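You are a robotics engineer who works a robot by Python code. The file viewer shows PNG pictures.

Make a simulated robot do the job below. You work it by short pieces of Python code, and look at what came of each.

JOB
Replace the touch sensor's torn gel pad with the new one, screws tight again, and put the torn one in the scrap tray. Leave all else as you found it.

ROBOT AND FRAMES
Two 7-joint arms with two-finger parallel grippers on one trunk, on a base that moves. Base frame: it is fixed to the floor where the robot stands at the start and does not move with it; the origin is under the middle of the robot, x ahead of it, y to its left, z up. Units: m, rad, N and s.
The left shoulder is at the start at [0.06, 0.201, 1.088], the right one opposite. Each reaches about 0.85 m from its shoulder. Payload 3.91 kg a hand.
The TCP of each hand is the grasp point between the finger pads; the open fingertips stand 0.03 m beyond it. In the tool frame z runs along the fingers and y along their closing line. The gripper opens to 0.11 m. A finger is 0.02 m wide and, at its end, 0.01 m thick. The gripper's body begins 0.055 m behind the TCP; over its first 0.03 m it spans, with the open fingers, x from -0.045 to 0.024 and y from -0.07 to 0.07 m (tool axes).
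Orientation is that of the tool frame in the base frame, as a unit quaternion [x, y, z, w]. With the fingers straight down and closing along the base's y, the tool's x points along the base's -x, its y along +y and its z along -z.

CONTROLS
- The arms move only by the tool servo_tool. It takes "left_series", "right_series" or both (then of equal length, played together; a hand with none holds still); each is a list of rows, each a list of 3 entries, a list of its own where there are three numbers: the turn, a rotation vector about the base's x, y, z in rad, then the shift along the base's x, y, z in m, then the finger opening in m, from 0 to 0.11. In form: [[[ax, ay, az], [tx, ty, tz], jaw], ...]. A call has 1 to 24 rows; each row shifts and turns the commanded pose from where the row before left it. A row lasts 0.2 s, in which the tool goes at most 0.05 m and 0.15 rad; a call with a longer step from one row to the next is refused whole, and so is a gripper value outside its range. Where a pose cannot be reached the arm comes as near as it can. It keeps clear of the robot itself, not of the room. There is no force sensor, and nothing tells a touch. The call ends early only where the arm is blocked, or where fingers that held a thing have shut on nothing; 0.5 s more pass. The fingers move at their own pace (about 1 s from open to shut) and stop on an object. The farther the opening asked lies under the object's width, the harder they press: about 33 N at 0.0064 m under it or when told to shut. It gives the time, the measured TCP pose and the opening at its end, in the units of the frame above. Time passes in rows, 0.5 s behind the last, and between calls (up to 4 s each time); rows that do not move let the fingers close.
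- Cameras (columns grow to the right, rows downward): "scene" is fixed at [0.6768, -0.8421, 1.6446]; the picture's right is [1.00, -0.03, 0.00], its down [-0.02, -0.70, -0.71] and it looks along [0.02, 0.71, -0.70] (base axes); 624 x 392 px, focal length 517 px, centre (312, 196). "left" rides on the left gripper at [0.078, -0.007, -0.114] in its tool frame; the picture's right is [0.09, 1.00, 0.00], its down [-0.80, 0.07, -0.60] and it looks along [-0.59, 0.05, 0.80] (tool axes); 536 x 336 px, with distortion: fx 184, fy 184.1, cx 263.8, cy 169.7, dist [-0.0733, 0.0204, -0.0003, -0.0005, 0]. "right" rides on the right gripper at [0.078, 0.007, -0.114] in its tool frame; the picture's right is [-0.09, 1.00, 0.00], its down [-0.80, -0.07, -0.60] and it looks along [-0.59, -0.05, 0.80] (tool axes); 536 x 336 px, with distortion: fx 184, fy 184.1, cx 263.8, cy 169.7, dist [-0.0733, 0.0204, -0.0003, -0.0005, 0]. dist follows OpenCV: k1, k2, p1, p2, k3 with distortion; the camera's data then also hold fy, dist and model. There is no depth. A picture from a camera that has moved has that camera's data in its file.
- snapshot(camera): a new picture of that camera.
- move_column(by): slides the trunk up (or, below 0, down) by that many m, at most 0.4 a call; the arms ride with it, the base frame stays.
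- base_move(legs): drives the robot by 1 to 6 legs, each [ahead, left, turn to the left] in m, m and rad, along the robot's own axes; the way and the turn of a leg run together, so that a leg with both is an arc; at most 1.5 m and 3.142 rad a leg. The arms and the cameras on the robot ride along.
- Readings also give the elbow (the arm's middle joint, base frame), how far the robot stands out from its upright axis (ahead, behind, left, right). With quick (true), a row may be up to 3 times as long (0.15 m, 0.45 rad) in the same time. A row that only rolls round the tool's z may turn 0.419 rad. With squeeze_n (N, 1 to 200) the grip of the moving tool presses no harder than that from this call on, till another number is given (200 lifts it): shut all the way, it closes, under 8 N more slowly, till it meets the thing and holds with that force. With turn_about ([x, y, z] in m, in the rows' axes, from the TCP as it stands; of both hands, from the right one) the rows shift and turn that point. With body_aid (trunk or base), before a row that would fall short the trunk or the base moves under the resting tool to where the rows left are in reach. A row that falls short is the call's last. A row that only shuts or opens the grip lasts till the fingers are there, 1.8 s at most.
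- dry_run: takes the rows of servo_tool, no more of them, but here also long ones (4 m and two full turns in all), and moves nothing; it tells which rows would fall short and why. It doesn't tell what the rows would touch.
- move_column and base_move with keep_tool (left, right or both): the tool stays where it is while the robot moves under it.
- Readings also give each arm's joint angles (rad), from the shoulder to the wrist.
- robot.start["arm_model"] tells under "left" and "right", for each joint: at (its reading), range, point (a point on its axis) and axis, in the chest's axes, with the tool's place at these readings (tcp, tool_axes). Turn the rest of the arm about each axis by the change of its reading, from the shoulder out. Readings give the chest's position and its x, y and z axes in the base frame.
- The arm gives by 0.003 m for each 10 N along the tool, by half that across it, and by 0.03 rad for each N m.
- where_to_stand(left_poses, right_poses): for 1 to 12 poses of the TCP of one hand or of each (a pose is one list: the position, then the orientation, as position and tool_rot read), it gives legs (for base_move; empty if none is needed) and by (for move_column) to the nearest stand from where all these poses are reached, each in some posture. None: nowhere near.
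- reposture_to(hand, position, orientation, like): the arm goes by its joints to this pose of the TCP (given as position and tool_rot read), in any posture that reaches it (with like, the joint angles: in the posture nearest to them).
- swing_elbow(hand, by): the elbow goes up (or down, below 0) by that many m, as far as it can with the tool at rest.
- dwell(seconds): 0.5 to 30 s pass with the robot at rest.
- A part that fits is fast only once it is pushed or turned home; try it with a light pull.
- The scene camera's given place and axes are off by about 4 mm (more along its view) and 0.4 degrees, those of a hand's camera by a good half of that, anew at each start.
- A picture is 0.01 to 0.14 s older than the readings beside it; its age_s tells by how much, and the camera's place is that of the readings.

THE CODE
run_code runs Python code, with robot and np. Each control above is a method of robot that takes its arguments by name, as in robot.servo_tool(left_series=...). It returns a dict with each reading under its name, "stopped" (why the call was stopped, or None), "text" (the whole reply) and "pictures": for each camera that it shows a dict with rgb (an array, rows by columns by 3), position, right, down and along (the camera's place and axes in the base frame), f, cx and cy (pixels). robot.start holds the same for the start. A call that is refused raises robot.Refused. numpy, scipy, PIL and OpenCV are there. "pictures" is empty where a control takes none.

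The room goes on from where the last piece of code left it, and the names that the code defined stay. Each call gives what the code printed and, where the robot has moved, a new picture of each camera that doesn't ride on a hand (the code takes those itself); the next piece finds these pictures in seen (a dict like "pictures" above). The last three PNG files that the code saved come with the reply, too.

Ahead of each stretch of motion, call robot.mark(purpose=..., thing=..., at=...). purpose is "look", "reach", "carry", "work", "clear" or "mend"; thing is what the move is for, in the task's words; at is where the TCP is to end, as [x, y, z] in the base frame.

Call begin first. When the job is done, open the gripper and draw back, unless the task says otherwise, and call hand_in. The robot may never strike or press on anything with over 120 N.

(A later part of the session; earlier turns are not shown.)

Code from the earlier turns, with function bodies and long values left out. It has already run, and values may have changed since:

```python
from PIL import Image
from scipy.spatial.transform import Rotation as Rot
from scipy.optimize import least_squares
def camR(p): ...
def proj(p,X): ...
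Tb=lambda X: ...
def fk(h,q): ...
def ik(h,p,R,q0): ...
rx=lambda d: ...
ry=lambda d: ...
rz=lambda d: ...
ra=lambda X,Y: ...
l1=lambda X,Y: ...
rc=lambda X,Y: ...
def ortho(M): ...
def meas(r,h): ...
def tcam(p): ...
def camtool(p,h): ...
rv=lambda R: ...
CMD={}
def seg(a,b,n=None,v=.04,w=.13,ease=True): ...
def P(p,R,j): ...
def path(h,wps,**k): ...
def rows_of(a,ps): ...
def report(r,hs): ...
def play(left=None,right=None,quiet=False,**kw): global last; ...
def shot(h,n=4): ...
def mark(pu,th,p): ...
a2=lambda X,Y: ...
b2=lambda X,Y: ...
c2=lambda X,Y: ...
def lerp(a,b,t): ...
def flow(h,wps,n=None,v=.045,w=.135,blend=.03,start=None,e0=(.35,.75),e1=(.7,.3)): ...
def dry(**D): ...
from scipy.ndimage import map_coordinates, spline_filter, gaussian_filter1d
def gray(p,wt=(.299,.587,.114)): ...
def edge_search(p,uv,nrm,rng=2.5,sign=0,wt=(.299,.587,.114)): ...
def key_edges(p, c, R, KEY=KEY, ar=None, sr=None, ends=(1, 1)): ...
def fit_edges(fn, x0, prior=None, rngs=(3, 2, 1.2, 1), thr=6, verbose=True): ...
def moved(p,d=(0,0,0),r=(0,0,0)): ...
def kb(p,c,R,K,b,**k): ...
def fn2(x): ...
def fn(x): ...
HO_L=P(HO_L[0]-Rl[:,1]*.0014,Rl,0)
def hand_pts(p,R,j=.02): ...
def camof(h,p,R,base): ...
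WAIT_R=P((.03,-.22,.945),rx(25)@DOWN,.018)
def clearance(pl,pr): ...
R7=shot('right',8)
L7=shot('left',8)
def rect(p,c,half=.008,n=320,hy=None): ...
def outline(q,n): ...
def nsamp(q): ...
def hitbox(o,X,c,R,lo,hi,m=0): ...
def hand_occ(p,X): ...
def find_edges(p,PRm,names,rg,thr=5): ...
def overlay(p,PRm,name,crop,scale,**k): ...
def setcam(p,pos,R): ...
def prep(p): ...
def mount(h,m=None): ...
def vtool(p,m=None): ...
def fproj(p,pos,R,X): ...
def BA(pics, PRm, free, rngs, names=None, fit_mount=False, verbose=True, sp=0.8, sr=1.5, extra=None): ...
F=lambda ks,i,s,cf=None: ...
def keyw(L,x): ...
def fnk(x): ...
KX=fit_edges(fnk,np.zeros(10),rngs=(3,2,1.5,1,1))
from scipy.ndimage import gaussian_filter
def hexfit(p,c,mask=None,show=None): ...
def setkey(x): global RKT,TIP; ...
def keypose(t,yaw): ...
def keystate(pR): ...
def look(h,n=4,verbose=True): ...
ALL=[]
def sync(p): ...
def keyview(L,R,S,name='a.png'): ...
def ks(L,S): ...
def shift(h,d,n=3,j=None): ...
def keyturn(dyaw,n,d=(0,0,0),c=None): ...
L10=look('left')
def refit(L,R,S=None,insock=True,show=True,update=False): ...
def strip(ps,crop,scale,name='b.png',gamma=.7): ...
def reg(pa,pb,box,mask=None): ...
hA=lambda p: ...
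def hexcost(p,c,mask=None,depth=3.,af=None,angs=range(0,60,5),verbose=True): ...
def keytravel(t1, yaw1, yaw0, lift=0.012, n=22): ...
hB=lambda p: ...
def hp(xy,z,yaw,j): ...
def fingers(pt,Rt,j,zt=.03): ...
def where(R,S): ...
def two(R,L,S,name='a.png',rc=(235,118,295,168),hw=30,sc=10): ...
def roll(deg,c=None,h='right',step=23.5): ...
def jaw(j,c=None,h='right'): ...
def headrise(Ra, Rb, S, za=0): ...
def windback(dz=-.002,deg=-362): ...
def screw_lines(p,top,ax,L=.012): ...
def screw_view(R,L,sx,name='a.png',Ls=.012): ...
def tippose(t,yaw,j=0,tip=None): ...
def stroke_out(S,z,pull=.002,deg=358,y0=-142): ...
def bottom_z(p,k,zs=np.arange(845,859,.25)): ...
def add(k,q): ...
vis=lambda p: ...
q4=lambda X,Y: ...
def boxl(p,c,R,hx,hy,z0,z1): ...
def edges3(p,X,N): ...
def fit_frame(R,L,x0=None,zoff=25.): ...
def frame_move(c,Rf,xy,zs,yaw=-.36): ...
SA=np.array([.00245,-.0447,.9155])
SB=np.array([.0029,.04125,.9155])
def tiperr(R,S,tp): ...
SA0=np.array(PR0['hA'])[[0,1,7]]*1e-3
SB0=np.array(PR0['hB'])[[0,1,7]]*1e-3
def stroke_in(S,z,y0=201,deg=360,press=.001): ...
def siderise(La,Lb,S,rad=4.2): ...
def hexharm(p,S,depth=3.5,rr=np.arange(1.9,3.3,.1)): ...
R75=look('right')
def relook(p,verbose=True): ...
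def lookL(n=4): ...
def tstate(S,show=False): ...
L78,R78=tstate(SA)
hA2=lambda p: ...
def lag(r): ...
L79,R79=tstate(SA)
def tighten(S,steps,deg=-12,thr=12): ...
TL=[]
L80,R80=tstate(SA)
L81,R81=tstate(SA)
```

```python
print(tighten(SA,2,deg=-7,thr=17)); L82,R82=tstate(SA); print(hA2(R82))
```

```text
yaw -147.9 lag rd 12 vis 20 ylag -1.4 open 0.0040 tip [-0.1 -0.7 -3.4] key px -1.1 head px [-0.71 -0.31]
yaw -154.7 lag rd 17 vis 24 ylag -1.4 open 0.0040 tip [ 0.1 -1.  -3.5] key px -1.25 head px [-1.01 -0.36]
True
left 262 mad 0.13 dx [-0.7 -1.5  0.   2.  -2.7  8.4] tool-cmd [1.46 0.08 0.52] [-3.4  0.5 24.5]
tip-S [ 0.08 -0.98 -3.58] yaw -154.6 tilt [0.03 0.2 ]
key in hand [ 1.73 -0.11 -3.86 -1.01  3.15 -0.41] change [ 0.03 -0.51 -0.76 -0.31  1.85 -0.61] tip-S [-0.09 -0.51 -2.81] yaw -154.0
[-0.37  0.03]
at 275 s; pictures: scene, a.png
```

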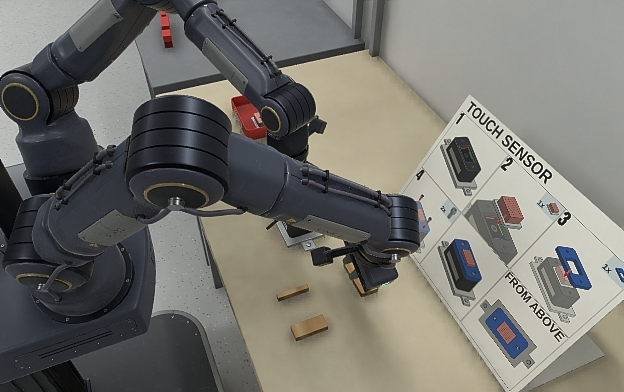

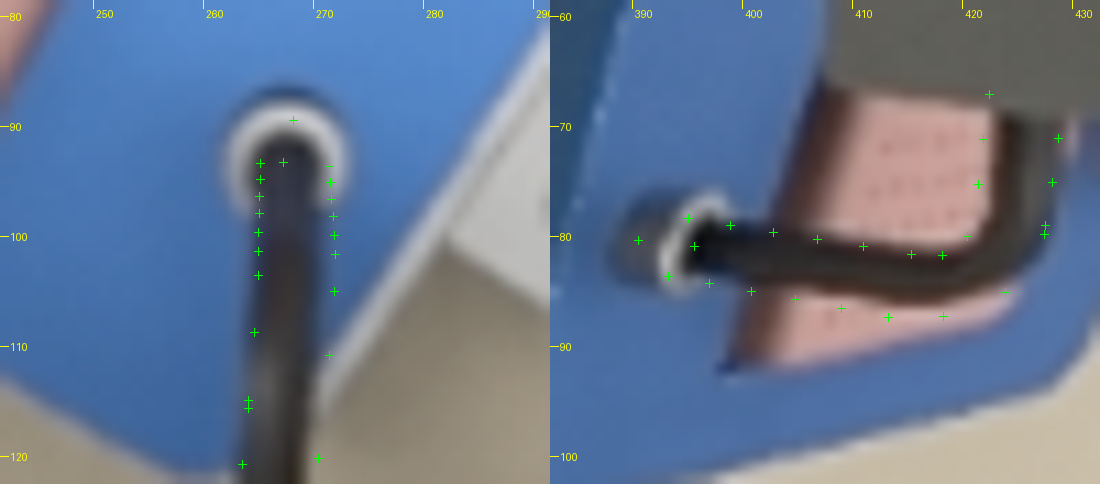

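```python
tighten(SA,1,deg=3); L83,R83=tstate(SA)
hs=[L for y,L in TL if -66<y<-35]
Image.fromarray(np.hstack([rect(p,SB+[0,0,.0005],half=.006,n=360) for p in [L79]+hs])).save('b.png')
```

```text
yaw -153.4 lag rd -1 vis -7 ylag 0.0 open 0.0037 tip [-0.  -0.5 -3.6] key px -0.97 head px [-0.42 -0.32]
left 254 mad 0.15 dx [-1.3  0.5  0.6 -2.5 -2.  -8. ] tool-cmd [0.48 1.28 0.22] [ 4.  -4.2 -7.9]
tip-S [-0.15 -0.43 -3.61] yaw -153.45 tilt [-0.24 -0.23]
key in hand [ 1.77  0.47 -3.71 -1.46  2.88 -0.12] change [ 0.07  0.07 -0.61 -0.76  1.58 -0.32] tip-S [-0.05 -0.46 -3.  ] yaw -153.1
at 276 s; pictures: scene, a.png, b.png
```

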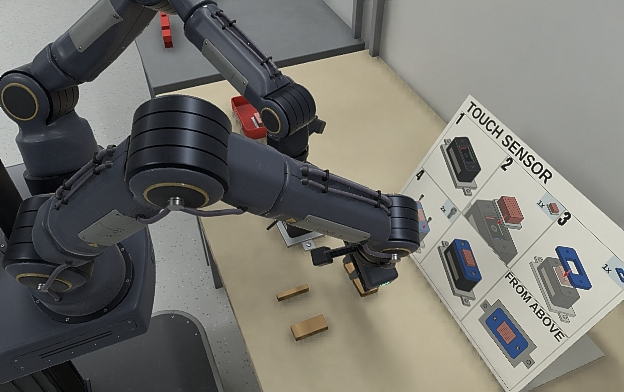

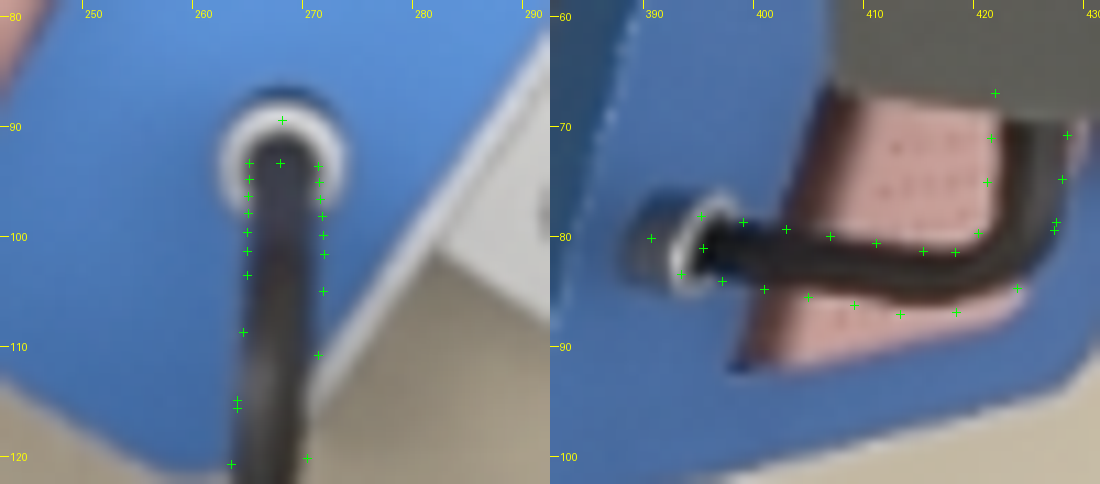

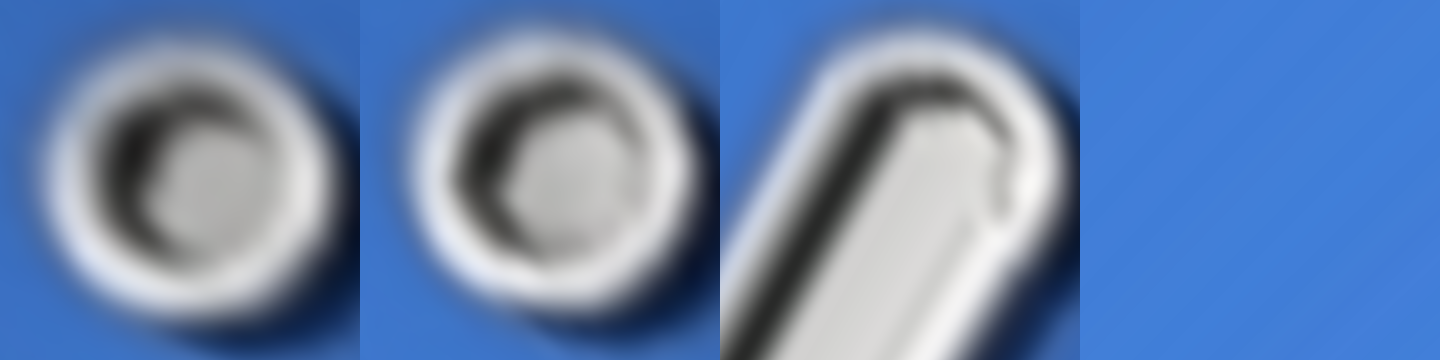

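```python
mark('carry','hex key',keypose(SB+[0,0,.004],100)[0])
r=play(left=shift('left',[0,0,.003],n=2))
L84,R84=tstate(SA,show=True)
```

```text
left t 276.3 cmd [-0.03   -0.0628  0.9672] err mm [ 1.7  0.9 -2.5] mrad [ 6.  1. -1.] open 0.0037 q [-0.53  1.07  0.41  1.3  -0.64  1.19 -1.53] 
left 247 mad 0.13 dx [-0.9 -0.1 -0.1  0.9 -3.9  0.6] tool-cmd [ 0.72  0.72 -2.69] [ 6.8 -3.   0. ]
tip-S [-0.1  -0.59 -3.51] yaw -153.0 tilt [-0.17 -0.39]
key in hand [ 1.76  0.3  -3.71 -1.09  2.83 -0.08] change [ 0.06 -0.1  -0.61 -0.39  1.53 -0.28] tip-S [-0.09 -0.48 -2.9 ] yaw -152.7
at 276 s; pictures: scene, b.png, a.png
```

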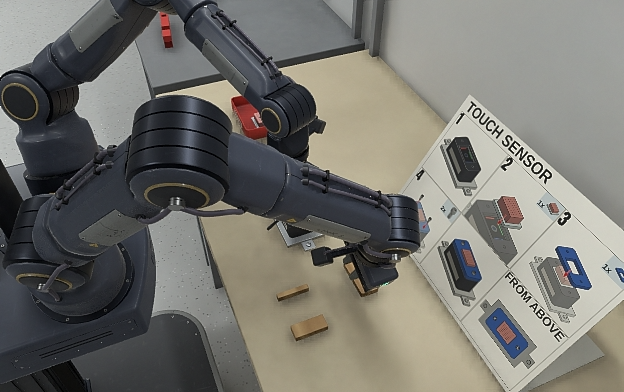

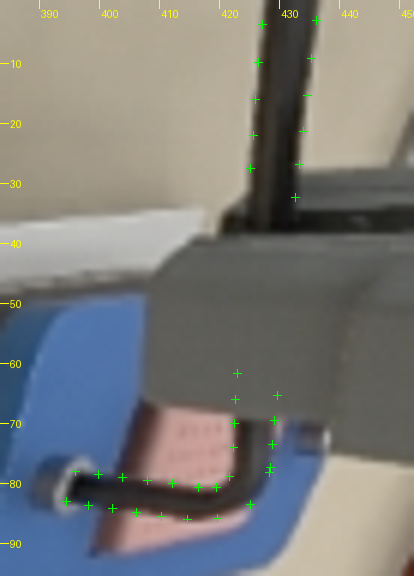

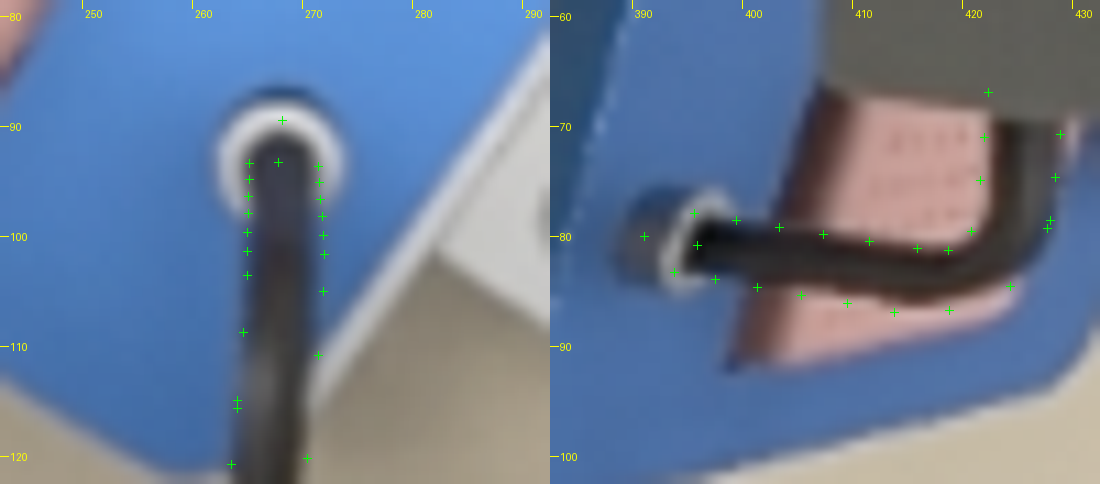

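```python
tighten(SA,1,deg=2.5); L85,R85=tstate(SA)
```

```text
yaw -150.4 lag rd -0 vis 2 ylag 0.1 open 0.0037 tip [-0.6 -1.3 -0.4] key px -0.55 head px [-0.92 -2.31]
left 230 mad 0.15 dx [-2.2 -0.3  0.3  1.8 -2.1  1.1] tool-cmd [ 0.41 -0.1   0.56] [8.  0.5 1.6]
tip-S [-0.63 -1.3  -0.34] yaw -150.41 tilt [ 0.03 -0.46]
key in hand [ 1.71 -0.12 -3.58 -0.03  2.77  0.24] change [ 0.01 -0.52 -0.48  0.67  1.47  0.04] tip-S [-0.87 -0.84  0.15] yaw -150.5
at 278 s; pictures: scene, a.png
```

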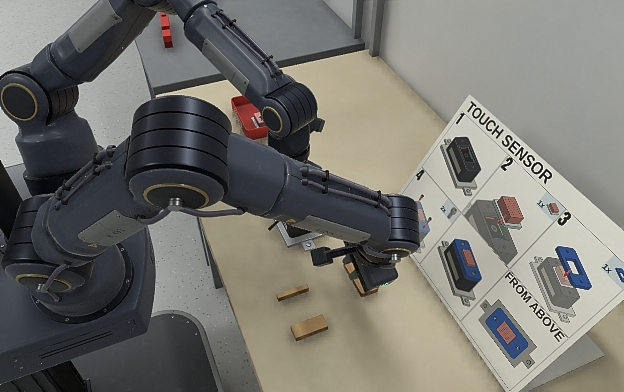

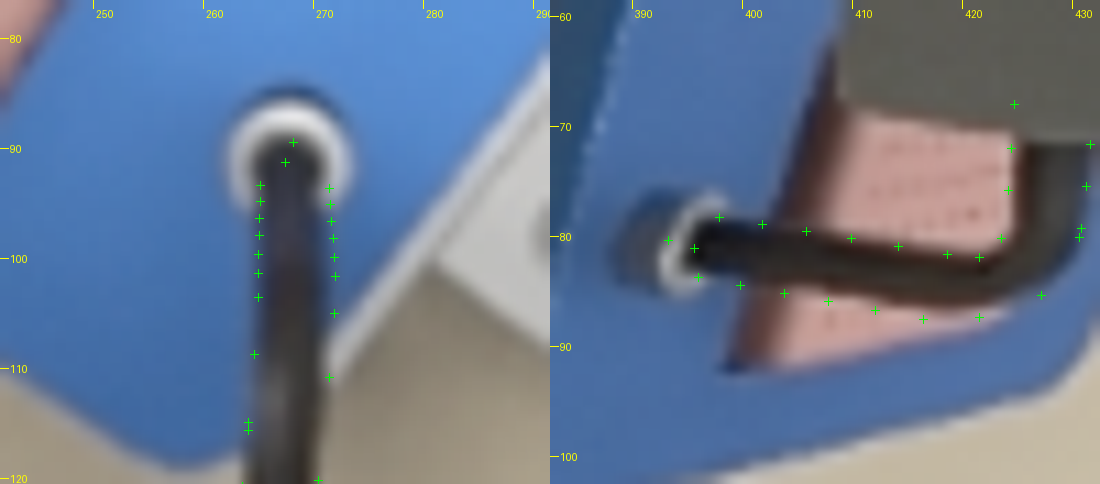

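```python
sync(L85); KX[:6]=[1.8,.2,-3.7,-.5,2.8,.2]; setkey(KX)
a=keytravel(SB+[0,0,.0045],97,-150,n=30)
r=play(left=a)
L86=lookL(); ks(L86,SB); R86=look('right'); keyview(L86,R86,SB); x=refit(L86,R86,SB,insock=False)
print(proj(L86,SA), siderise(R7,R86,SA0), siderise(R75,R86,SA0),siderise(R7,R75,SB0,3.5))
```

```text
left t 281.3 cmd [ 0.0301 -0.0198  0.987 ] err mm [ 0.2  1.7 -0.7] mrad [ 1. -6. -3.] open 0.0037 q [-0.68  0.97 -0.05  1.27 -0.29  1.07  0.18] 
left t 285.5 cmd [-0.0017  0.0752  0.973 ] err mm [-0.2  2.   0.6] mrad [ 7.  9. -8.] open 0.0037 q [-0.96  0.92 -0.64  1.56  0.17  0.99  2.06] 
left 110 mad 0.09 dx [-0.3  0.1 -0.   0.3 -0.7  1.7] tool-cmd [-0.4   1.42  0.55] [ 7.2  7.8 -4.6]
tip-S [-0.97  1.79  4.77] yaw 96.74 tilt [ 0.44 -0.41]
right 292 mad 0.1 dx [ 0.2  0.3 -0.5 -1.2 -1.2 -0.1] tool-cmd [-0.1  -1.35 -0.92] [ 0.9 -3.4  3.9]
key in hand [ 1.99 -0.14 -4.37 -0.37 -3.73 -0.54] change [ 0.19 -0.34 -0.67  0.13 -6.53 -0.74] tip-S [-0.6   1.6   5.43] yaw 97.5
[[298.289  -52.1744]] [-0.07 -0.26] [-0.51 -0.06] [0.44 0.01]
at 286 s; pictures: scene, a.png, b.png
```

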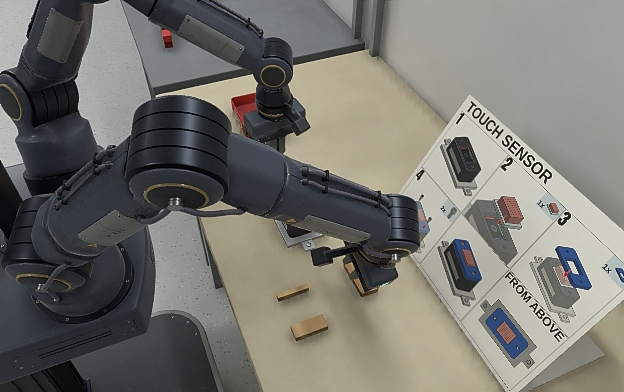

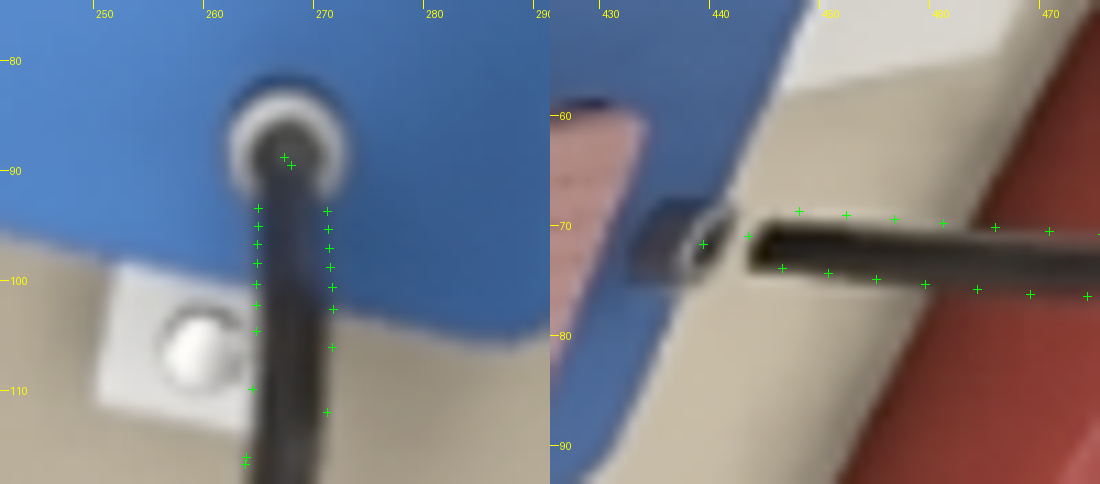

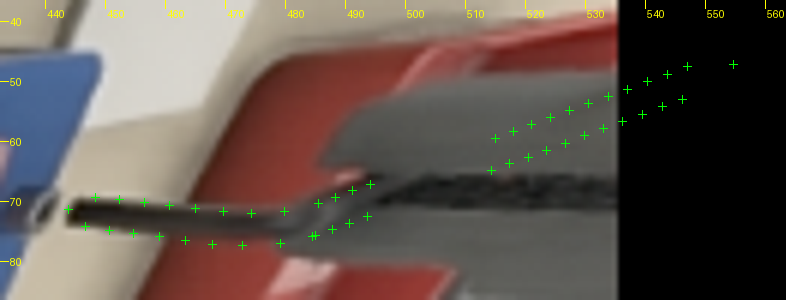

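```python
sync(L86); t,_,_=keystate(CMD['left'])
mark('work','screw',keypose(SB-[0,0,.003],-150)[0])
r=play(left=path('left',[keypose(t+[.0008,-.0027,-.0030],96)],n=2))
L87=lookL(); ks(L87,SB); R87=look('right',verbose=False); keyview(L87,R87,SB)
```

```text
left t 286.4 cmd [-0.0012  0.0744  0.9703] err mm [-0.1 -1.  -0.1] mrad [-2. -0.  3.] open 0.0037 q [-0.96  0.92 -0.64  1.56  0.17  0.97  2.05] 
left 114 mad 0.1 dx [-0.4  0.8  1.5 -0.1 -2.3  0.9] tool-cmd [ 0.13 -0.47  0.14] [-0.9 -2.5  4. ]
tip-S [ 0.23 -1.42  1.95] yaw 96.23 tilt [-0.14  0.05]
at 286 s; pictures: scene, a.png
```

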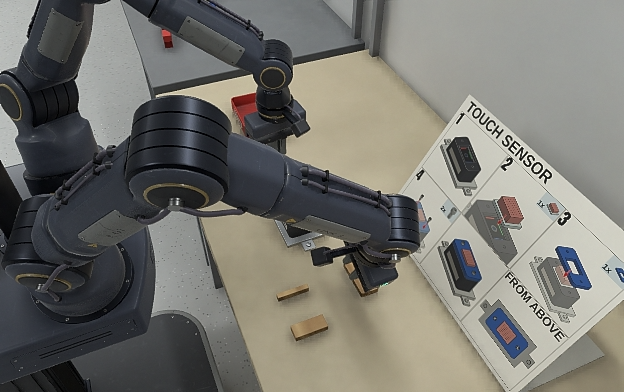

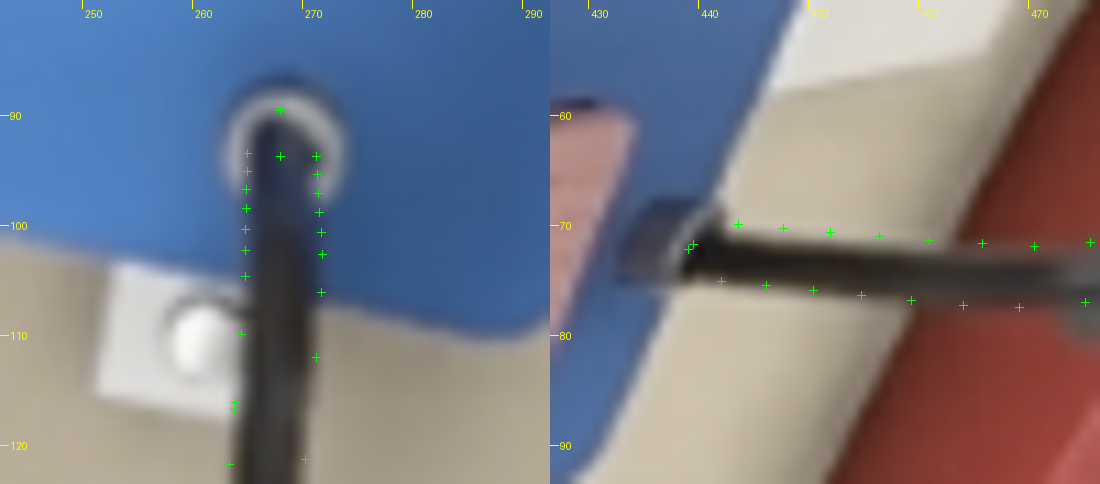

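```python
a=keyturn(-.5,1,(-.00035,.0001,-.001)); a+=keyturn(-3,3,(0,0,-.0041),c=a[-1])
r=play(left=a)
L88=lookL(); ks(L88,SB); R88=look('right',verbose=False); keyview(L88,R88,SB)
```

```text
left t 287.6 cmd [0.0005 0.0746 0.9652] err mm [0.7 0.7 0.9] mrad [-2. -1.  2.] open 0.0037 q [-0.94  0.92 -0.62  1.56  0.16  0.96  2.  ] 
left 121 mad 0.09 dx [-0.6 -0.5  0.4  0.6  2.6  3.2] tool-cmd [-0.1   0.37  0.7 ] [-1.9  0.5  6.1]
tip-S [-0.44 -0.53 -2.57] yaw 92.85 tilt [0.03 0.11]
at 288 s; pictures: scene, a.png
```

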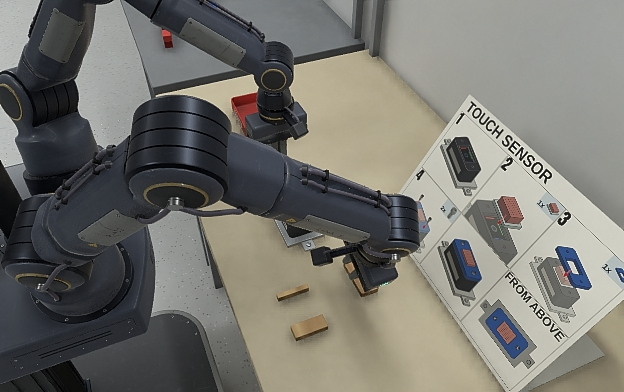

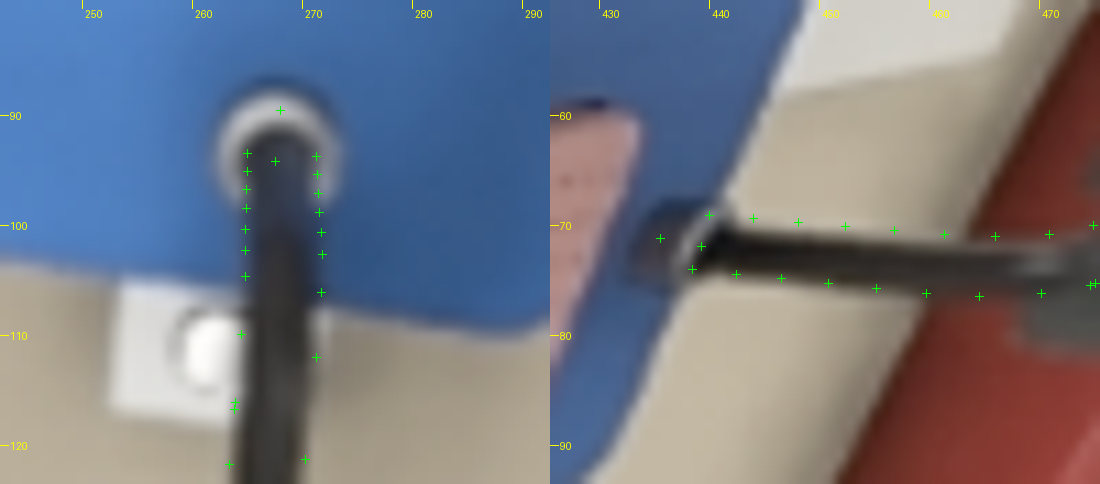

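```python
r=play(left=keyturn(-48,6,(0,-.0005,-.0004)))
L89,R89=tstate(SB); print(proj(L89,SA))
Image.fromarray(np.hstack([rect(L89,SA,half=.006,n=480),rect(L10,SB0,half=.006,n=480)])).save('b.png')
r=play(left=keyturn(-88,11,(0,0,-.0002)))
L90,R90=tstate(SB)
```

```text
left t 289.3 cmd [0.0265 0.0642 0.9648] err mm [1.3 1.  1.3] mrad [1. 6. 5.] open 0.0037 q [-0.78  0.91 -0.4   1.47 -0.04  0.96  1.3 ] 
left 221 mad 0.08 dx [-1.1  0.7 -0.2 -2.1 -2.   0.3] tool-cmd [0.7  1.06 0.28] [-1.9  3.3  3. ]
tip-S [ 0.07 -0.42 -3.33] yaw 44.67 tilt [0.19 0.11]
key in hand [ 1.07  0.7  -3.09 -1.36  2.22 -0.17] change [-0.73  0.5   0.61 -0.86 -0.58 -0.37] tip-S [ 0.26  0.46 -3.91] yaw 45.1
[[185.1653  -7.3499]]
left t 291.8 cmd [0.0275 0.0166 0.9646] err mm [-0.8  0.9  0.5] mrad [7. 8. 0.] open 0.0039 q [-0.58  0.94  0.01  1.37 -0.33  1.01  0.02] 
left 230 mad 0.11 dx [ 0.2 -0.4  0.6  4.  -2.7  8.3] tool-cmd [-0.03 -0.4   0.34] [13.   7.7  6. ]
tip-S [-1.09 -1.18 -3.09] yaw -43.16 tilt [ 0.44 -0.74]
key in hand [ 1.26  1.77 -1.48 -2.84  1.18  1.07] change [-0.54  1.57  2.22 -2.34 -1.62  0.87] tip-S [ 0.42 -0.46 -5.3 ] yaw -44.0
at 292 s; pictures: scene, b.png, a.png
```

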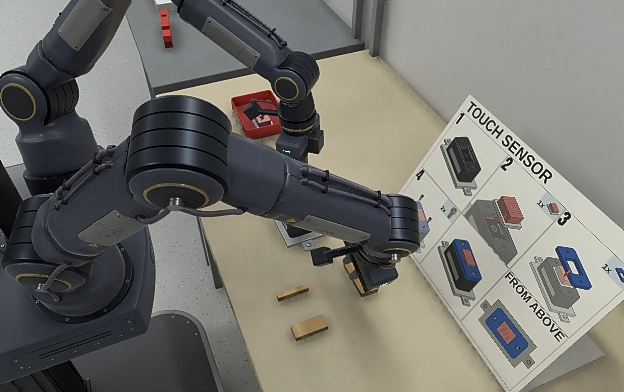

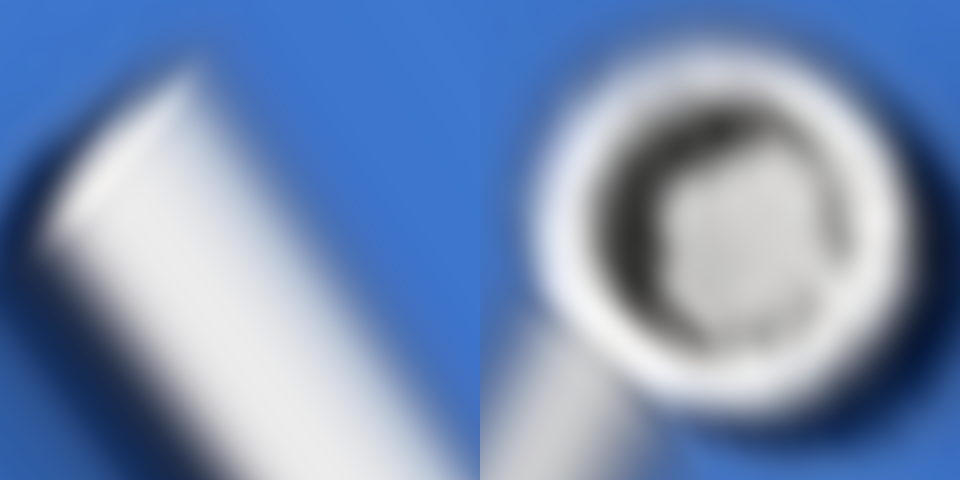

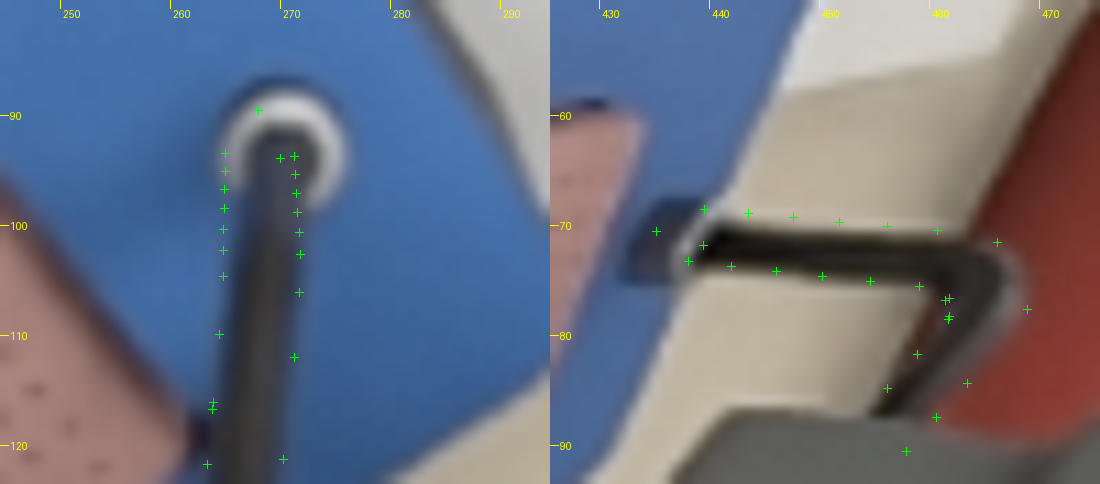

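```python
r=play(left=keyturn(-18,3,(.0013,.001,-.0003)))
L91=lookL(2); ks(L91,SB)
print(tighten(SB,6,deg=-12,thr=10)); L92,R92=tstate(SB)
```

```text
left t 292.9 cmd [0.0204 0.011  0.9643] err mm [-0.2  0.2 -0.6] mrad [12. 15.  5.] open 0.0037 q [-0.54  0.95  0.09  1.37 -0.39  1.03 -0.24] 
left 157 mad 0.09 dx [ 0.1 -0.7 -0.3 -0.8  1.  -0.5] tool-cmd [ 0.59 -1.38 -0.99] [10.9 16.2  4.3]
tip-S [ 0.39 -1.2  -4.62] yaw -61.26 tilt [ 0.93 -0.62]
yaw -73.3 lag rd 4 vis 4 ylag 1.1 open 0.0037 tip [ 0.5 -1.1 -4.6] key px -0.41 head px [-0.75 -0.75]
yaw -85.0 lag rd 8 vis 9 ylag -0.9 open 0.0037 tip [ 0.4 -1.1 -4.7] key px -0.82 head px [-0.82 -0.85]
yaw -97.2 lag rd 5 vis 5 ylag 1.0 open 0.0037 tip [ 0.4 -1.1 -3.7] key px -1.09 head px [-1.   -0.88]
yaw -108.6 lag rd 11 vis 15 ylag 0.2 open 0.0040 tip [ 0.5 -0.8 -3.7] key px -0.84 head px [-1.26 -0.92]
True
left 128 mad 0.09 dx [-1.   0.4  0.9 -0.9 -3.5  5.7] tool-cmd [ 0.02 -0.39  0.56] [-2.2 -3.6 17.3]
tip-S [ 0.43 -0.63 -3.7 ] yaw -108.51 tilt [-0.21  0.12]
key in hand [ 3.35 -0.69 -3.81  0.53  3.77 -0.36] change [ 1.55 -0.89 -0.11  1.03  0.97 -0.56] tip-S [ 0.07  1.12 -3.66] yaw -108.0
at 296 s; pictures: scene, a.png
```

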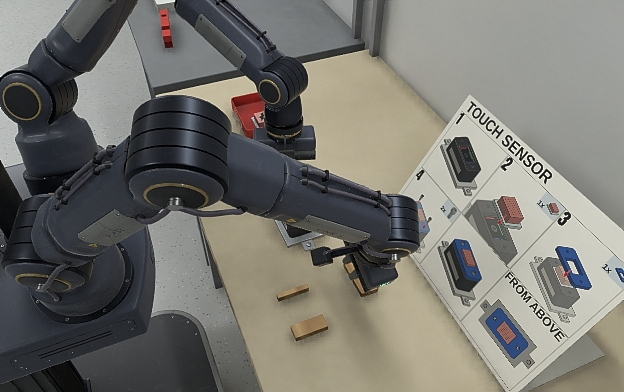

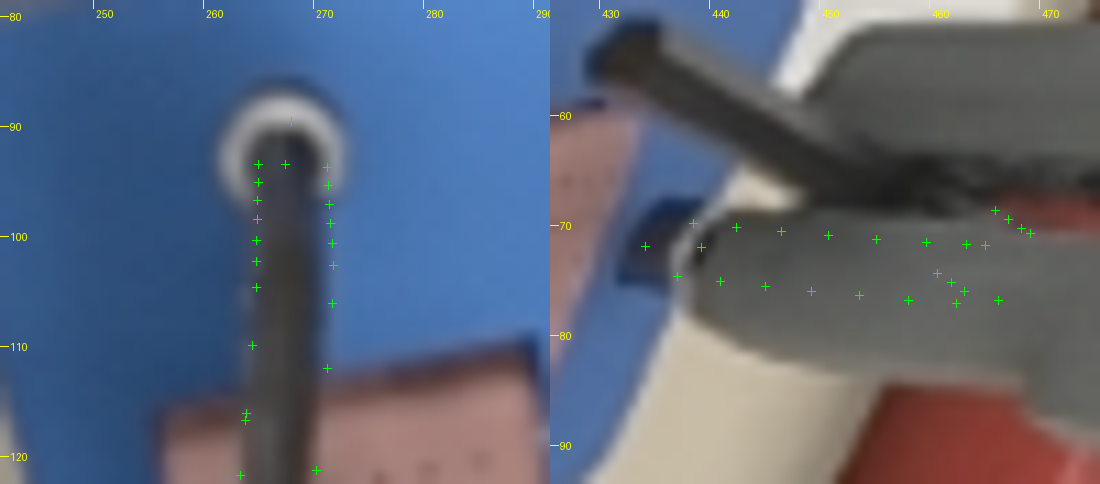

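```python
print(tighten(SB,5,deg=-7.5,thr=24)); L93,R93=tstate(SB)
```

```text
yaw -115.9 lag rd 15 vis 18 ylag -0.3 open 0.0040 tip [ 0.5 -0.5 -3.7] key px -0.57 head px [-1.17 -0.82]
yaw -123.7 lag rd 12 vis 14 ylag 0.9 open 0.0040 tip [ 0.6 -0.8 -3.4] key px 0.06 head px [-1.67 -0.89]
yaw -130.9 lag rd 14 vis 18 ylag 1.4 open 0.0039 tip [ 0.6 -1.1 -3.4] key px -0.09 head px [-1.77 -0.74]
yaw -138.2 lag rd 20 vis 23 ylag 0.7 open 0.0039 tip [ 0.5 -1.2 -3.5] key px -0.12 head px [-1.91 -0.67]
yaw -145.8 lag rd 16 vis 21 ylag -0.9 open 0.0040 tip [ 1.  -1.1 -3.2] key px -0.42 head px [-2.2  -0.51]
False
left 254 mad 0.12 dx [-0.4 -1.2  0.8  0.8 -3.2  4.7] tool-cmd [ 0.07 -1.3   0.82] [-3.  -7.5 21.4]
tip-S [ 0.84 -1.16 -3.25] yaw -145.77 tilt [-0.43  0.17]
key in hand [ 1.74 -0.94 -3.58  0.09  3.12 -0.73] change [-0.06 -1.14  0.12  0.59  0.32 -0.93] tip-S [ 0.15 -0.25 -3.36] yaw -144.9
at 299 s; pictures: scene, a.png
```

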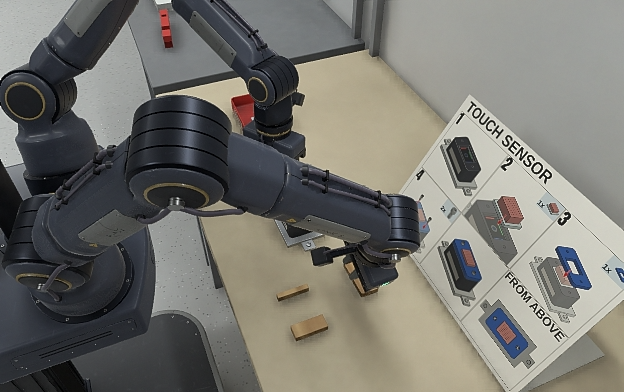

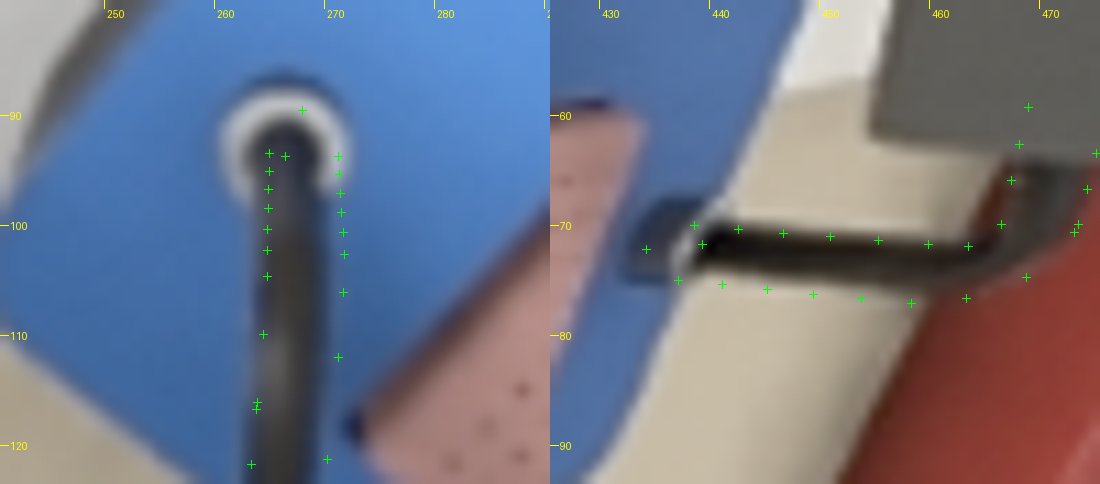

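```python
def keyline(p):
    ys=np.arange(96,131.); xc=np.where(ys<102,268.,268.-(ys-102)*.075); w=np.where(ys<102,3.4,3.5-(ys-102)*.02)
    for it in range(2):
        tl,sl=edge_search(p,np.c_[xc-w,ys],np.tile([-1.,0],(len(ys),1)),2.2-it,1); tr,sr=edge_search(p,np.c_[xc+w,ys],np.tile([1.,0],(len(ys),1)),2.2-it,1)
        c=xc+(tr-tl)/2; xc=np.polyval(np.polyfit(ys,c,2),ys)
    return [np.median(c[a:b]) for a,b in((2,6),(8,16),(16,25),(25,35))]
k0=np.array(keyline(L7))
Ls=[p for p in ALL if p['h']=='left' and abs(p['cmd']['left'][0][1])<.1]
prev=None
for p in Ls:
    t,yw,_=keystate(vtool(p)); key=tuple(p['cmd']['left'][0].round(5))
    if key==prev: continue
    prev=key; k=np.array(keyline(p))-k0
    print('AB'[int(t[1]>0)],'yaw %7.1f z %5.1f'%(yw,t[2]*1e3-915.5),'rd %5.1f cam %5.1f vis %5.1f'%tuple(rv(R_@p['cmd']['left'][1].T)[2]*1e3 for R_ in(p['meas']['left'][1],p['rd_cam'][1],vtool(p)[1])),k.round(2),p['jaw']['left'])
```

```text
A yaw   -80.8 z   3.0 rd  -0.6 cam  -0.1 vis   2.2 [-0.19 -0.04 -0.07  0.02] 0.0038
A yaw   -80.7 z   0.3 rd   0.9 cam   0.2 vis   1.8 [ 0.29 -0.08 -0.08  0.04] 0.0038
A yaw   -48.8 z  -2.1 rd  -0.9 cam  -1.7 vis   0.1 [0.01 0.02 0.26 0.1 ] 0.0038
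A yaw   -27.1 z  -2.1 rd  -4.5 cam  -3.5 vis  -4.7 [-0.66  0.03  0.29  0.  ] 0.0038
A yaw    32.4 z  -2.5 rd  -1.8 cam   0.7 vis -13.5 [-0.16  0.07  0.5   0.37] 0.0038
A yaw   125.2 z  -0.9 rd  -4.0 cam   1.6 vis   0.5 [0.77 0.3  0.33 0.12] 0.0038
B yaw   -60.0 z   5.5 rd  -2.2 cam  -3.4 vis  -1.8 [ 0.59  0.06 -0.1   0.04] 0.0038
B yaw   -56.5 z  -3.0 rd  -3.7 cam  -2.3 vis  -4.1 [0.7  0.18 0.29 0.08] 0.0038
B yaw   -45.6 z  -2.9 rd   4.1 cam   1.7 vis  -1.7 [0.82 0.4  0.45 0.12] 0.0038
B yaw   -37.5 z  -3.0 rd   2.3 cam   2.7 vis   0.6 [0.75 0.33 0.35 0.49] 0.0038
B yaw   -29.3 z  -3.0 rd   5.7 cam   7.6 vis   3.9 [0.71 0.34 0.35 0.17] 0.0038
B yaw   124.7 z  -1.7 rd  11.0 cam   9.7 vis   3.3 [ 0.07 -0.01  0.16  0.08] 0.0038
A yaw    96.8 z   6.3 rd  -3.4 cam  -2.6 vis  -1.4 [-0.31  0.23  0.25  0.18] 0.0038
A yaw    96.0 z   2.1 rd   0.7 cam  -2.3 vis   0.8 [-0.13  0.22 -0.02  0.1 ] 0.0038
A yaw    92.9 z  -0.9 rd  -3.5 cam  -3.7 vis  -1.7 [ 0.03  0.27 -0.15  0.16] 0.0038
A yaw    43.8 z  -3.2 rd  -3.5 cam  -5.2 vis  -3.9 [ 0.14  0.05  0.29 -0.83] 0.0038
A yaw    31.7 z  -3.0 rd  -0.9 cam  -2.1 vis  -5.1 [ 0.46  0.16  0.32 -0.07] 0.0038
A yaw    19.9 z  -3.1 rd  -2.0 cam  -3.4 vis  -1.2 [ 0.63  0.08 -0.04  0.15] 0.0038
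A yaw     8.2 z  -3.0 rd  -0.7 cam  -2.8 vis   4.3 [0.69 0.23 0.19 0.08] 0.0038
A yaw    -3.6 z  -2.9 rd  -1.6 cam  -1.2 vis   7.3 [0.74 0.1  0.2  0.09] 0.0038
A yaw   -16.2 z  -3.0 rd  -5.5 cam  -4.5 vis  -3.3 [0.58 0.16 0.37 0.08] 0.0038
A yaw   -28.1 z  -3.1 rd  -2.1 cam  -3.9 vis  -1.0 [ 0.6   0.22 -0.22  0.1 ] 0.0038
A yaw   -40.0 z  -3.4 rd  -2.1 cam  -2.0 vis   0.7 [0.78 0.14 0.16 0.08] 0.0038
A yaw   -52.1 z  -3.6 rd  -3.3 cam  -5.5 vis  -1.2 [0.83 0.28 0.14 0.09] 0.0038
A yaw   -63.9 z  -3.8 rd   1.7 cam   0.1 vis   2.3 [ 0.82 -0.39  0.09  0.07] 0.0038
A yaw   -76.0 z  -4.1 rd  -2.0 cam  -2.7 vis   0.2 [-0.51 -0.03 -0.01  0.05] 0.0038
A yaw   -87.7 z  -3.4 rd   2.2 cam   2.1 vis   4.8 [ 0.63 -0.03 -0.02  0.04] 0.0038
A yaw   -99.9 z  -2.7 rd   1.2 cam   1.0 vis   1.5 [ 0.64  0.07 -0.13 -0.01] 0.0038
A yaw  -111.8 z  -3.1 rd  -0.4 cam   0.7 vis   4.3 [ 0.5  -0.03 -0.2  -0.07] 0.0038
A yaw  -121.6 z  -3.1 rd   5.5 cam   5.7 vis   7.7 [ 0.37 -0.01 -0.22 -0.19] 0.0038
A yaw  -131.4 z  -2.9 rd   4.4 cam   6.4 vis  10.3 [ 0.26 -0.13 -0.3  -0.23] 0.004
A yaw  -141.2 z  -3.0 rd   8.0 cam   7.1 vis  14.7 [ 0.02 -0.21 -0.31 -0.28] 0.004
A yaw  -147.9 z  -2.8 rd  12.0 cam  12.0 vis  20.0 [-0.02 -0.27 -0.36 -0.31] 0.004
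A yaw  -154.7 z  -2.9 rd  17.0 cam  15.7 vis  23.6 [-0.26 -0.39 -0.59 -0.41] 0.004
A yaw  -153.4 z  -3.0 rd  -0.6 cam   0.4 vis  -6.6 [ 0.36  0.04 -0.29 -0.2 ] 0.0037
A yaw  -153.0 z  -2.9 rd  -0.6 cam  -0.5 vis   0.0 [ 0.23  0.04 -0.28 -0.12] 0.0037
A yaw  -150.4 z   0.2 rd  -0.4 cam   0.9 vis   1.7 [0.05 0.09 0.13 0.06] 0.0037
B yaw    96.7 z   4.8 rd  -7.6 cam  -5.5 vis  -4.6 [0.2  0.13 0.2  0.09] 0.0037
B yaw    96.2 z   2.0 rd   3.4 cam   2.8 vis   4.0 [0.25 0.03 0.16 0.09] 0.0037
B yaw    92.9 z  -2.6 rd   2.3 cam   3.3 vis   6.1 [ 0.18 -0.12  0.15  0.08] 0.0037
B yaw    44.7 z  -3.3 rd   5.2 cam   1.5 vis   3.0 [0.52 0.22 0.31 0.16] 0.0037
B yaw   -43.2 z  -3.1 rd   0.2 cam  -3.7 vis   6.0 [ 1.21  0.38  0.19 -0.06] 0.0039
B yaw   -61.3 z  -4.6 rd   4.7 cam   4.9 vis   4.3 [0.63 0.13 0.24 0.15] 0.0037
B yaw   -73.3 z  -4.6 rd   3.5 cam   5.2 vis   4.2 [-0.06  0.22 -0.04  0.08] 0.0037
B yaw   -85.0 z  -4.7 rd   7.9 cam   7.3 vis   8.8 [ 0.35 -0.88 -0.21  0.1 ] 0.0037
B yaw   -97.2 z  -3.7 rd   4.7 cam   3.9 vis   5.0 [ 0.04  0.06  0.81 -0.03] 0.0037
B yaw  -108.6 z  -3.7 rd  11.2 cam  11.7 vis  14.9 [ 0.44 -0.06  0.46 -0.24] 0.004
B yaw  -115.9 z  -3.7 rd  14.7 cam  14.7 vis  18.4 [ 0.13 -0.05  0.68 -0.22] 0.004
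B yaw  -123.7 z  -3.4 rd  12.1 cam  10.8 vis  13.7 [-0.32 -0.41 -0.26 -0.33] 0.004
B yaw  -130.9 z  -3.4 rd  14.3 cam  14.2 vis  18.4 [-0.87 -0.61 -0.31 -0.32] 0.0039
B yaw  -138.2 z  -3.5 rd  19.9 cam  19.2 vis  23.5 [-0.85 -0.9  -0.44 -0.37] 0.0039
B yaw  -145.8 z  -3.2 rd  15.7 cam  17.3 vis  20.9 [-0.78 -0.98 -0.81 -0.69] 0.004
at 299 s; pictures: none, as the robot has not moved
```

```python
Rs=[R7]+[p for p in ALL if p['h']=='right' and np.linalg.norm(p['cmd']['right'][0]-WAIT_R[0])<.005]
# camera poses relative to R7 by photometric alignment on fixed parts only
def patch_pts():
    out=[]
    for (u0,u1,v0,v1,z) in[(-45,-30,-80,50,857.9),(-45,50,-80,-62,857.9),(-12,16,-96,-72,855),(-60,-33,-275,-235,862.4),(-60,-33,-188,-165,862.4),(-40,8,148,165,856.5)]:
        U,V=np.meshgrid(np.arange(u0,u1,1.),np.arange(v0,v1,1.)); out.append(np.c_[U.ravel(),V.ravel(),np.full(U.size,z)]*1e-3)
    U,Z=np.meshgrid(np.arange(-30,36,1.),np.arange(858,897,1.)); out.append(np.c_[U.ravel(),np.full(U.size,-53.),Z.ravel()]*1e-3)
    return out
PP=patch_pts(); del PP[5]
def samp(p,u):
    if 'hp' not in p:
        g=np.log(p['rgb'].astype(float)@[.299,.587,.114]+20); p['hp']=spline_filter(gaussian_filter(g,.7)-gaussian_filter(g,2.),3)
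    return map_coordinates(p['hp'],[u[:,1],u[:,0]],order=3,prefilter=False,mode='nearest')
XP=np.vstack(PP); uP=proj(R7,XP); ok=uP[:,1]>5; XP=XP[ok]; A0=samp(R7,uP[ok]); R70m=camR(R7)
def relpose(p):
    f=lambda x:np.r_[samp(p,fproj(p,R7['position']+x[:3]*1e-3,Rot.from_rotvec(x[3:6]*1e-3).as_matrix()@R70m,XP))*x[6]-A0]
    x0=np.r_[(p['position']-R7['position'])*1e3,rv(camR(p)@R70m.T)*1e3,1]
    x=least_squares(f,x0,loss='cauchy',f_scale=.02).x; return R7['position']+x[:3]*1e-3,Rot.from_rotvec(x[3:6]*1e-3).as_matrix()@R70m
def hgt(p,pose,S,box,mask):
    Y,X=np.mgrid[box[1]:box[3],box[0]:box[2]].astype(float); m=mask(X,Y); U=np.c_[X[m],Y[m]]; A=samp(R7,U); u0=proj(R7,S)
    s=least_squares(lambda x:samp(p,U+fproj(p,*pose,S[None]+[x[1]*1e-3,0,x[0]*1e-3])-u0)*x[2]+x[3]-A,[0,0,1,0]); return s.x[0],np.sqrt(2*s.cost/len(A))/A.std()
for p in Rs[1:]:
    ps_=relpose(p); t,yw,_=keystate(p['cmd']['left'])
    print('AB'[int(t[1]>0)],'%6.0f'%yw,'A %.2f (%.2f)'%hgt(p,ps_,SA0,(385,75,396,87),lambda X,Y:X<392.6-(Y-81)*.45),'B %.2f (%.2f)'%hgt(p,ps_,SB0,(428,66,440,78),lambda X,Y:X<437.3-(Y-72)*.45))
```

```text
A    -81 A -0.15 (0.14) B -0.05 (0.15)
A    -81 A -0.21 (0.18) B 0.01 (0.17)
A    -49 A -0.22 (0.16) B 0.13 (0.14)
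A    -27 A -0.09 (0.19) B 0.27 (0.17)
A     33 A -0.07 (0.22) B 0.05 (0.12)
A     33 A -0.06 (0.23) B 0.03 (0.12)
A    125 A 0.06 (0.28) B -1.13 (0.78)
B    -60 A 0.29 (0.22) B -0.04 (0.15)
B    -56 A 0.20 (0.24) B -0.38 (0.30)
B    -46 A 0.31 (0.22) B -0.22 (0.27)
B    -38 A 0.31 (0.21) B -0.36 (0.22)
B    -30 A 0.32 (0.15) B -0.32 (0.26)
B    124 A 0.28 (0.20) B -0.14 (0.37)
A     97 A 0.27 (0.36) B 0.19 (0.19)
A     96 A -0.15 (0.58) B 0.09 (0.44)
A     93 A -0.13 (0.40) B -0.66 (0.59)
A     44 A -0.01 (0.50) B 0.19 (0.25)
A    -28 A 0.16 (0.38) B 0.45 (0.22)
A   -112 A -1.47 (0.86) B -0.07 (0.97)
A   -142 A -0.32 (0.27) B 1.20 (0.91)
A   -156 A -0.31 (0.30) B 0.21 (0.67)
A   -153 A -0.29 (0.17) B 0.28 (0.71)
A   -153 A -0.23 (0.30) B 0.34 (0.70)
A   -151 A -0.24 (0.31) B 0.30 (0.92)
B     97 A -0.21 (0.33) B -0.04 (0.46)
B     96 A -0.25 (0.34) B -0.39 (0.52)
B     92 A -0.23 (0.26) B -0.34 (0.48)
B     44 A -0.36 (0.33) B -0.55 (0.46)
B    -44 A -0.23 (0.30) B -0.41 (0.27)
B   -110 A -0.38 (0.42) B -0.42 (0.31)
B   -147 A -0.20 (0.39) B -0.60 (0.30)
at 299 s; pictures: none, as the robot has not moved
```

```python
mark('carry','hex key',HO_L[0])
a=keyturn(3,1,(-.0004,.0005,0)); a+=keyturn(2.5,2,(0,0,.0035),c=a[-1])
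r=play(left=a); L94,R94=tstate(SB)
```

```text
left t 300.0 cmd [-0.0233  0.0198  0.9678] err mm [ 1.8 -0.7 -1. ] mrad [ 9. -1.  4.] open 0.0038 q [-0.37  0.92  0.4   1.52 -0.62  1.1  -1.42] 
left 256 mad 0.12 dx [-2.3 -0.5  0.   3.3 -6.9  0.5] tool-cmd [-0.87 -1.55 -1.8 ] [11.8 -7.2  3.9]
tip-S [-0.19 -0.64 -2.08] yaw -141.28 tilt [-0.41 -0.68]
key in hand [ 2.4  -0.   -4.04 -0.31  2.71 -0.04] change [ 0.6  -0.2  -0.34  0.19 -0.09 -0.24] tip-S [ 0.16 -0.1  -1.76] yaw -141.0
at 300 s; pictures: scene, a.png
```

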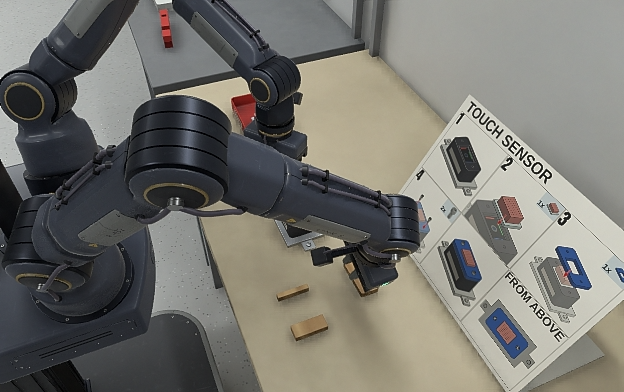

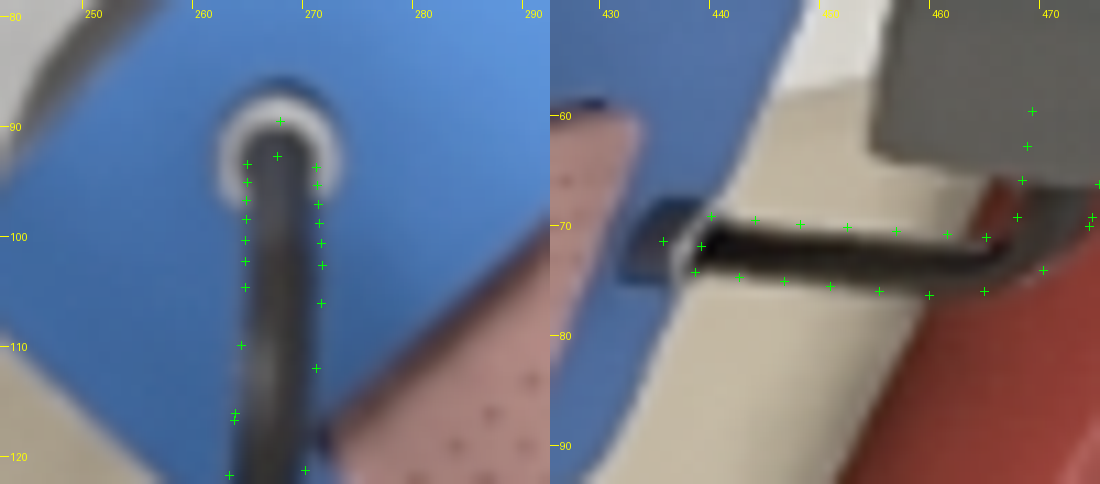

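```python
r=play(left=keyturn(1,3,(0,.0003,.008))); L95=lookL(); t,_=ks(L95,SB); R95=look('right',verbose=False); x=refit(L95,R95,SB,insock=False,show=True)
for b in(R95,): ps_=relpose(b); print(hgt(b,ps_,SA0,(385,75,396,87),lambda X,Y:X<392.6-(Y-81)*.45),hgt(b,ps_,SB0,(428,66,440,78),lambda X,Y:X<437.3-(Y-72)*.45))
strip([R7,R95],(365,40,455,110),7,name='a.png')
```

```text
left t 301.1 cmd [-0.0229  0.0197  0.9758] err mm [-0.1  0.5  0.5] mrad [ 5.  2. -0.] open 0.0038 q [-0.37  0.9   0.4   1.51 -0.61  1.12 -1.41] 
left 257 mad 0.12 dx [-1.5 -1.  -0.8  2.1 -5.9 -0.1] tool-cmd [-0.73 -1.87 -0.5 ] [ 8.2 -5.9  0.3]
tip-S [-0.04 -0.94  7.11] yaw -140.49 tilt [-0.34 -0.47]
key in hand [ 2.44  0.1  -4.02 -0.52  2.82 -0.01] change [ 0.64 -0.1  -0.32 -0.02  0.02 -0.21] tip-S [ 0.4  -0.46  7.4 ] yaw -140.3
(np.float64(-0.18042027199460864), np.float64(0.3713487310547695)) (np.float64(-0.4444326780180232), np.float64(0.1928830943254653))
at 301 s; pictures: scene, b.png, a.png
```

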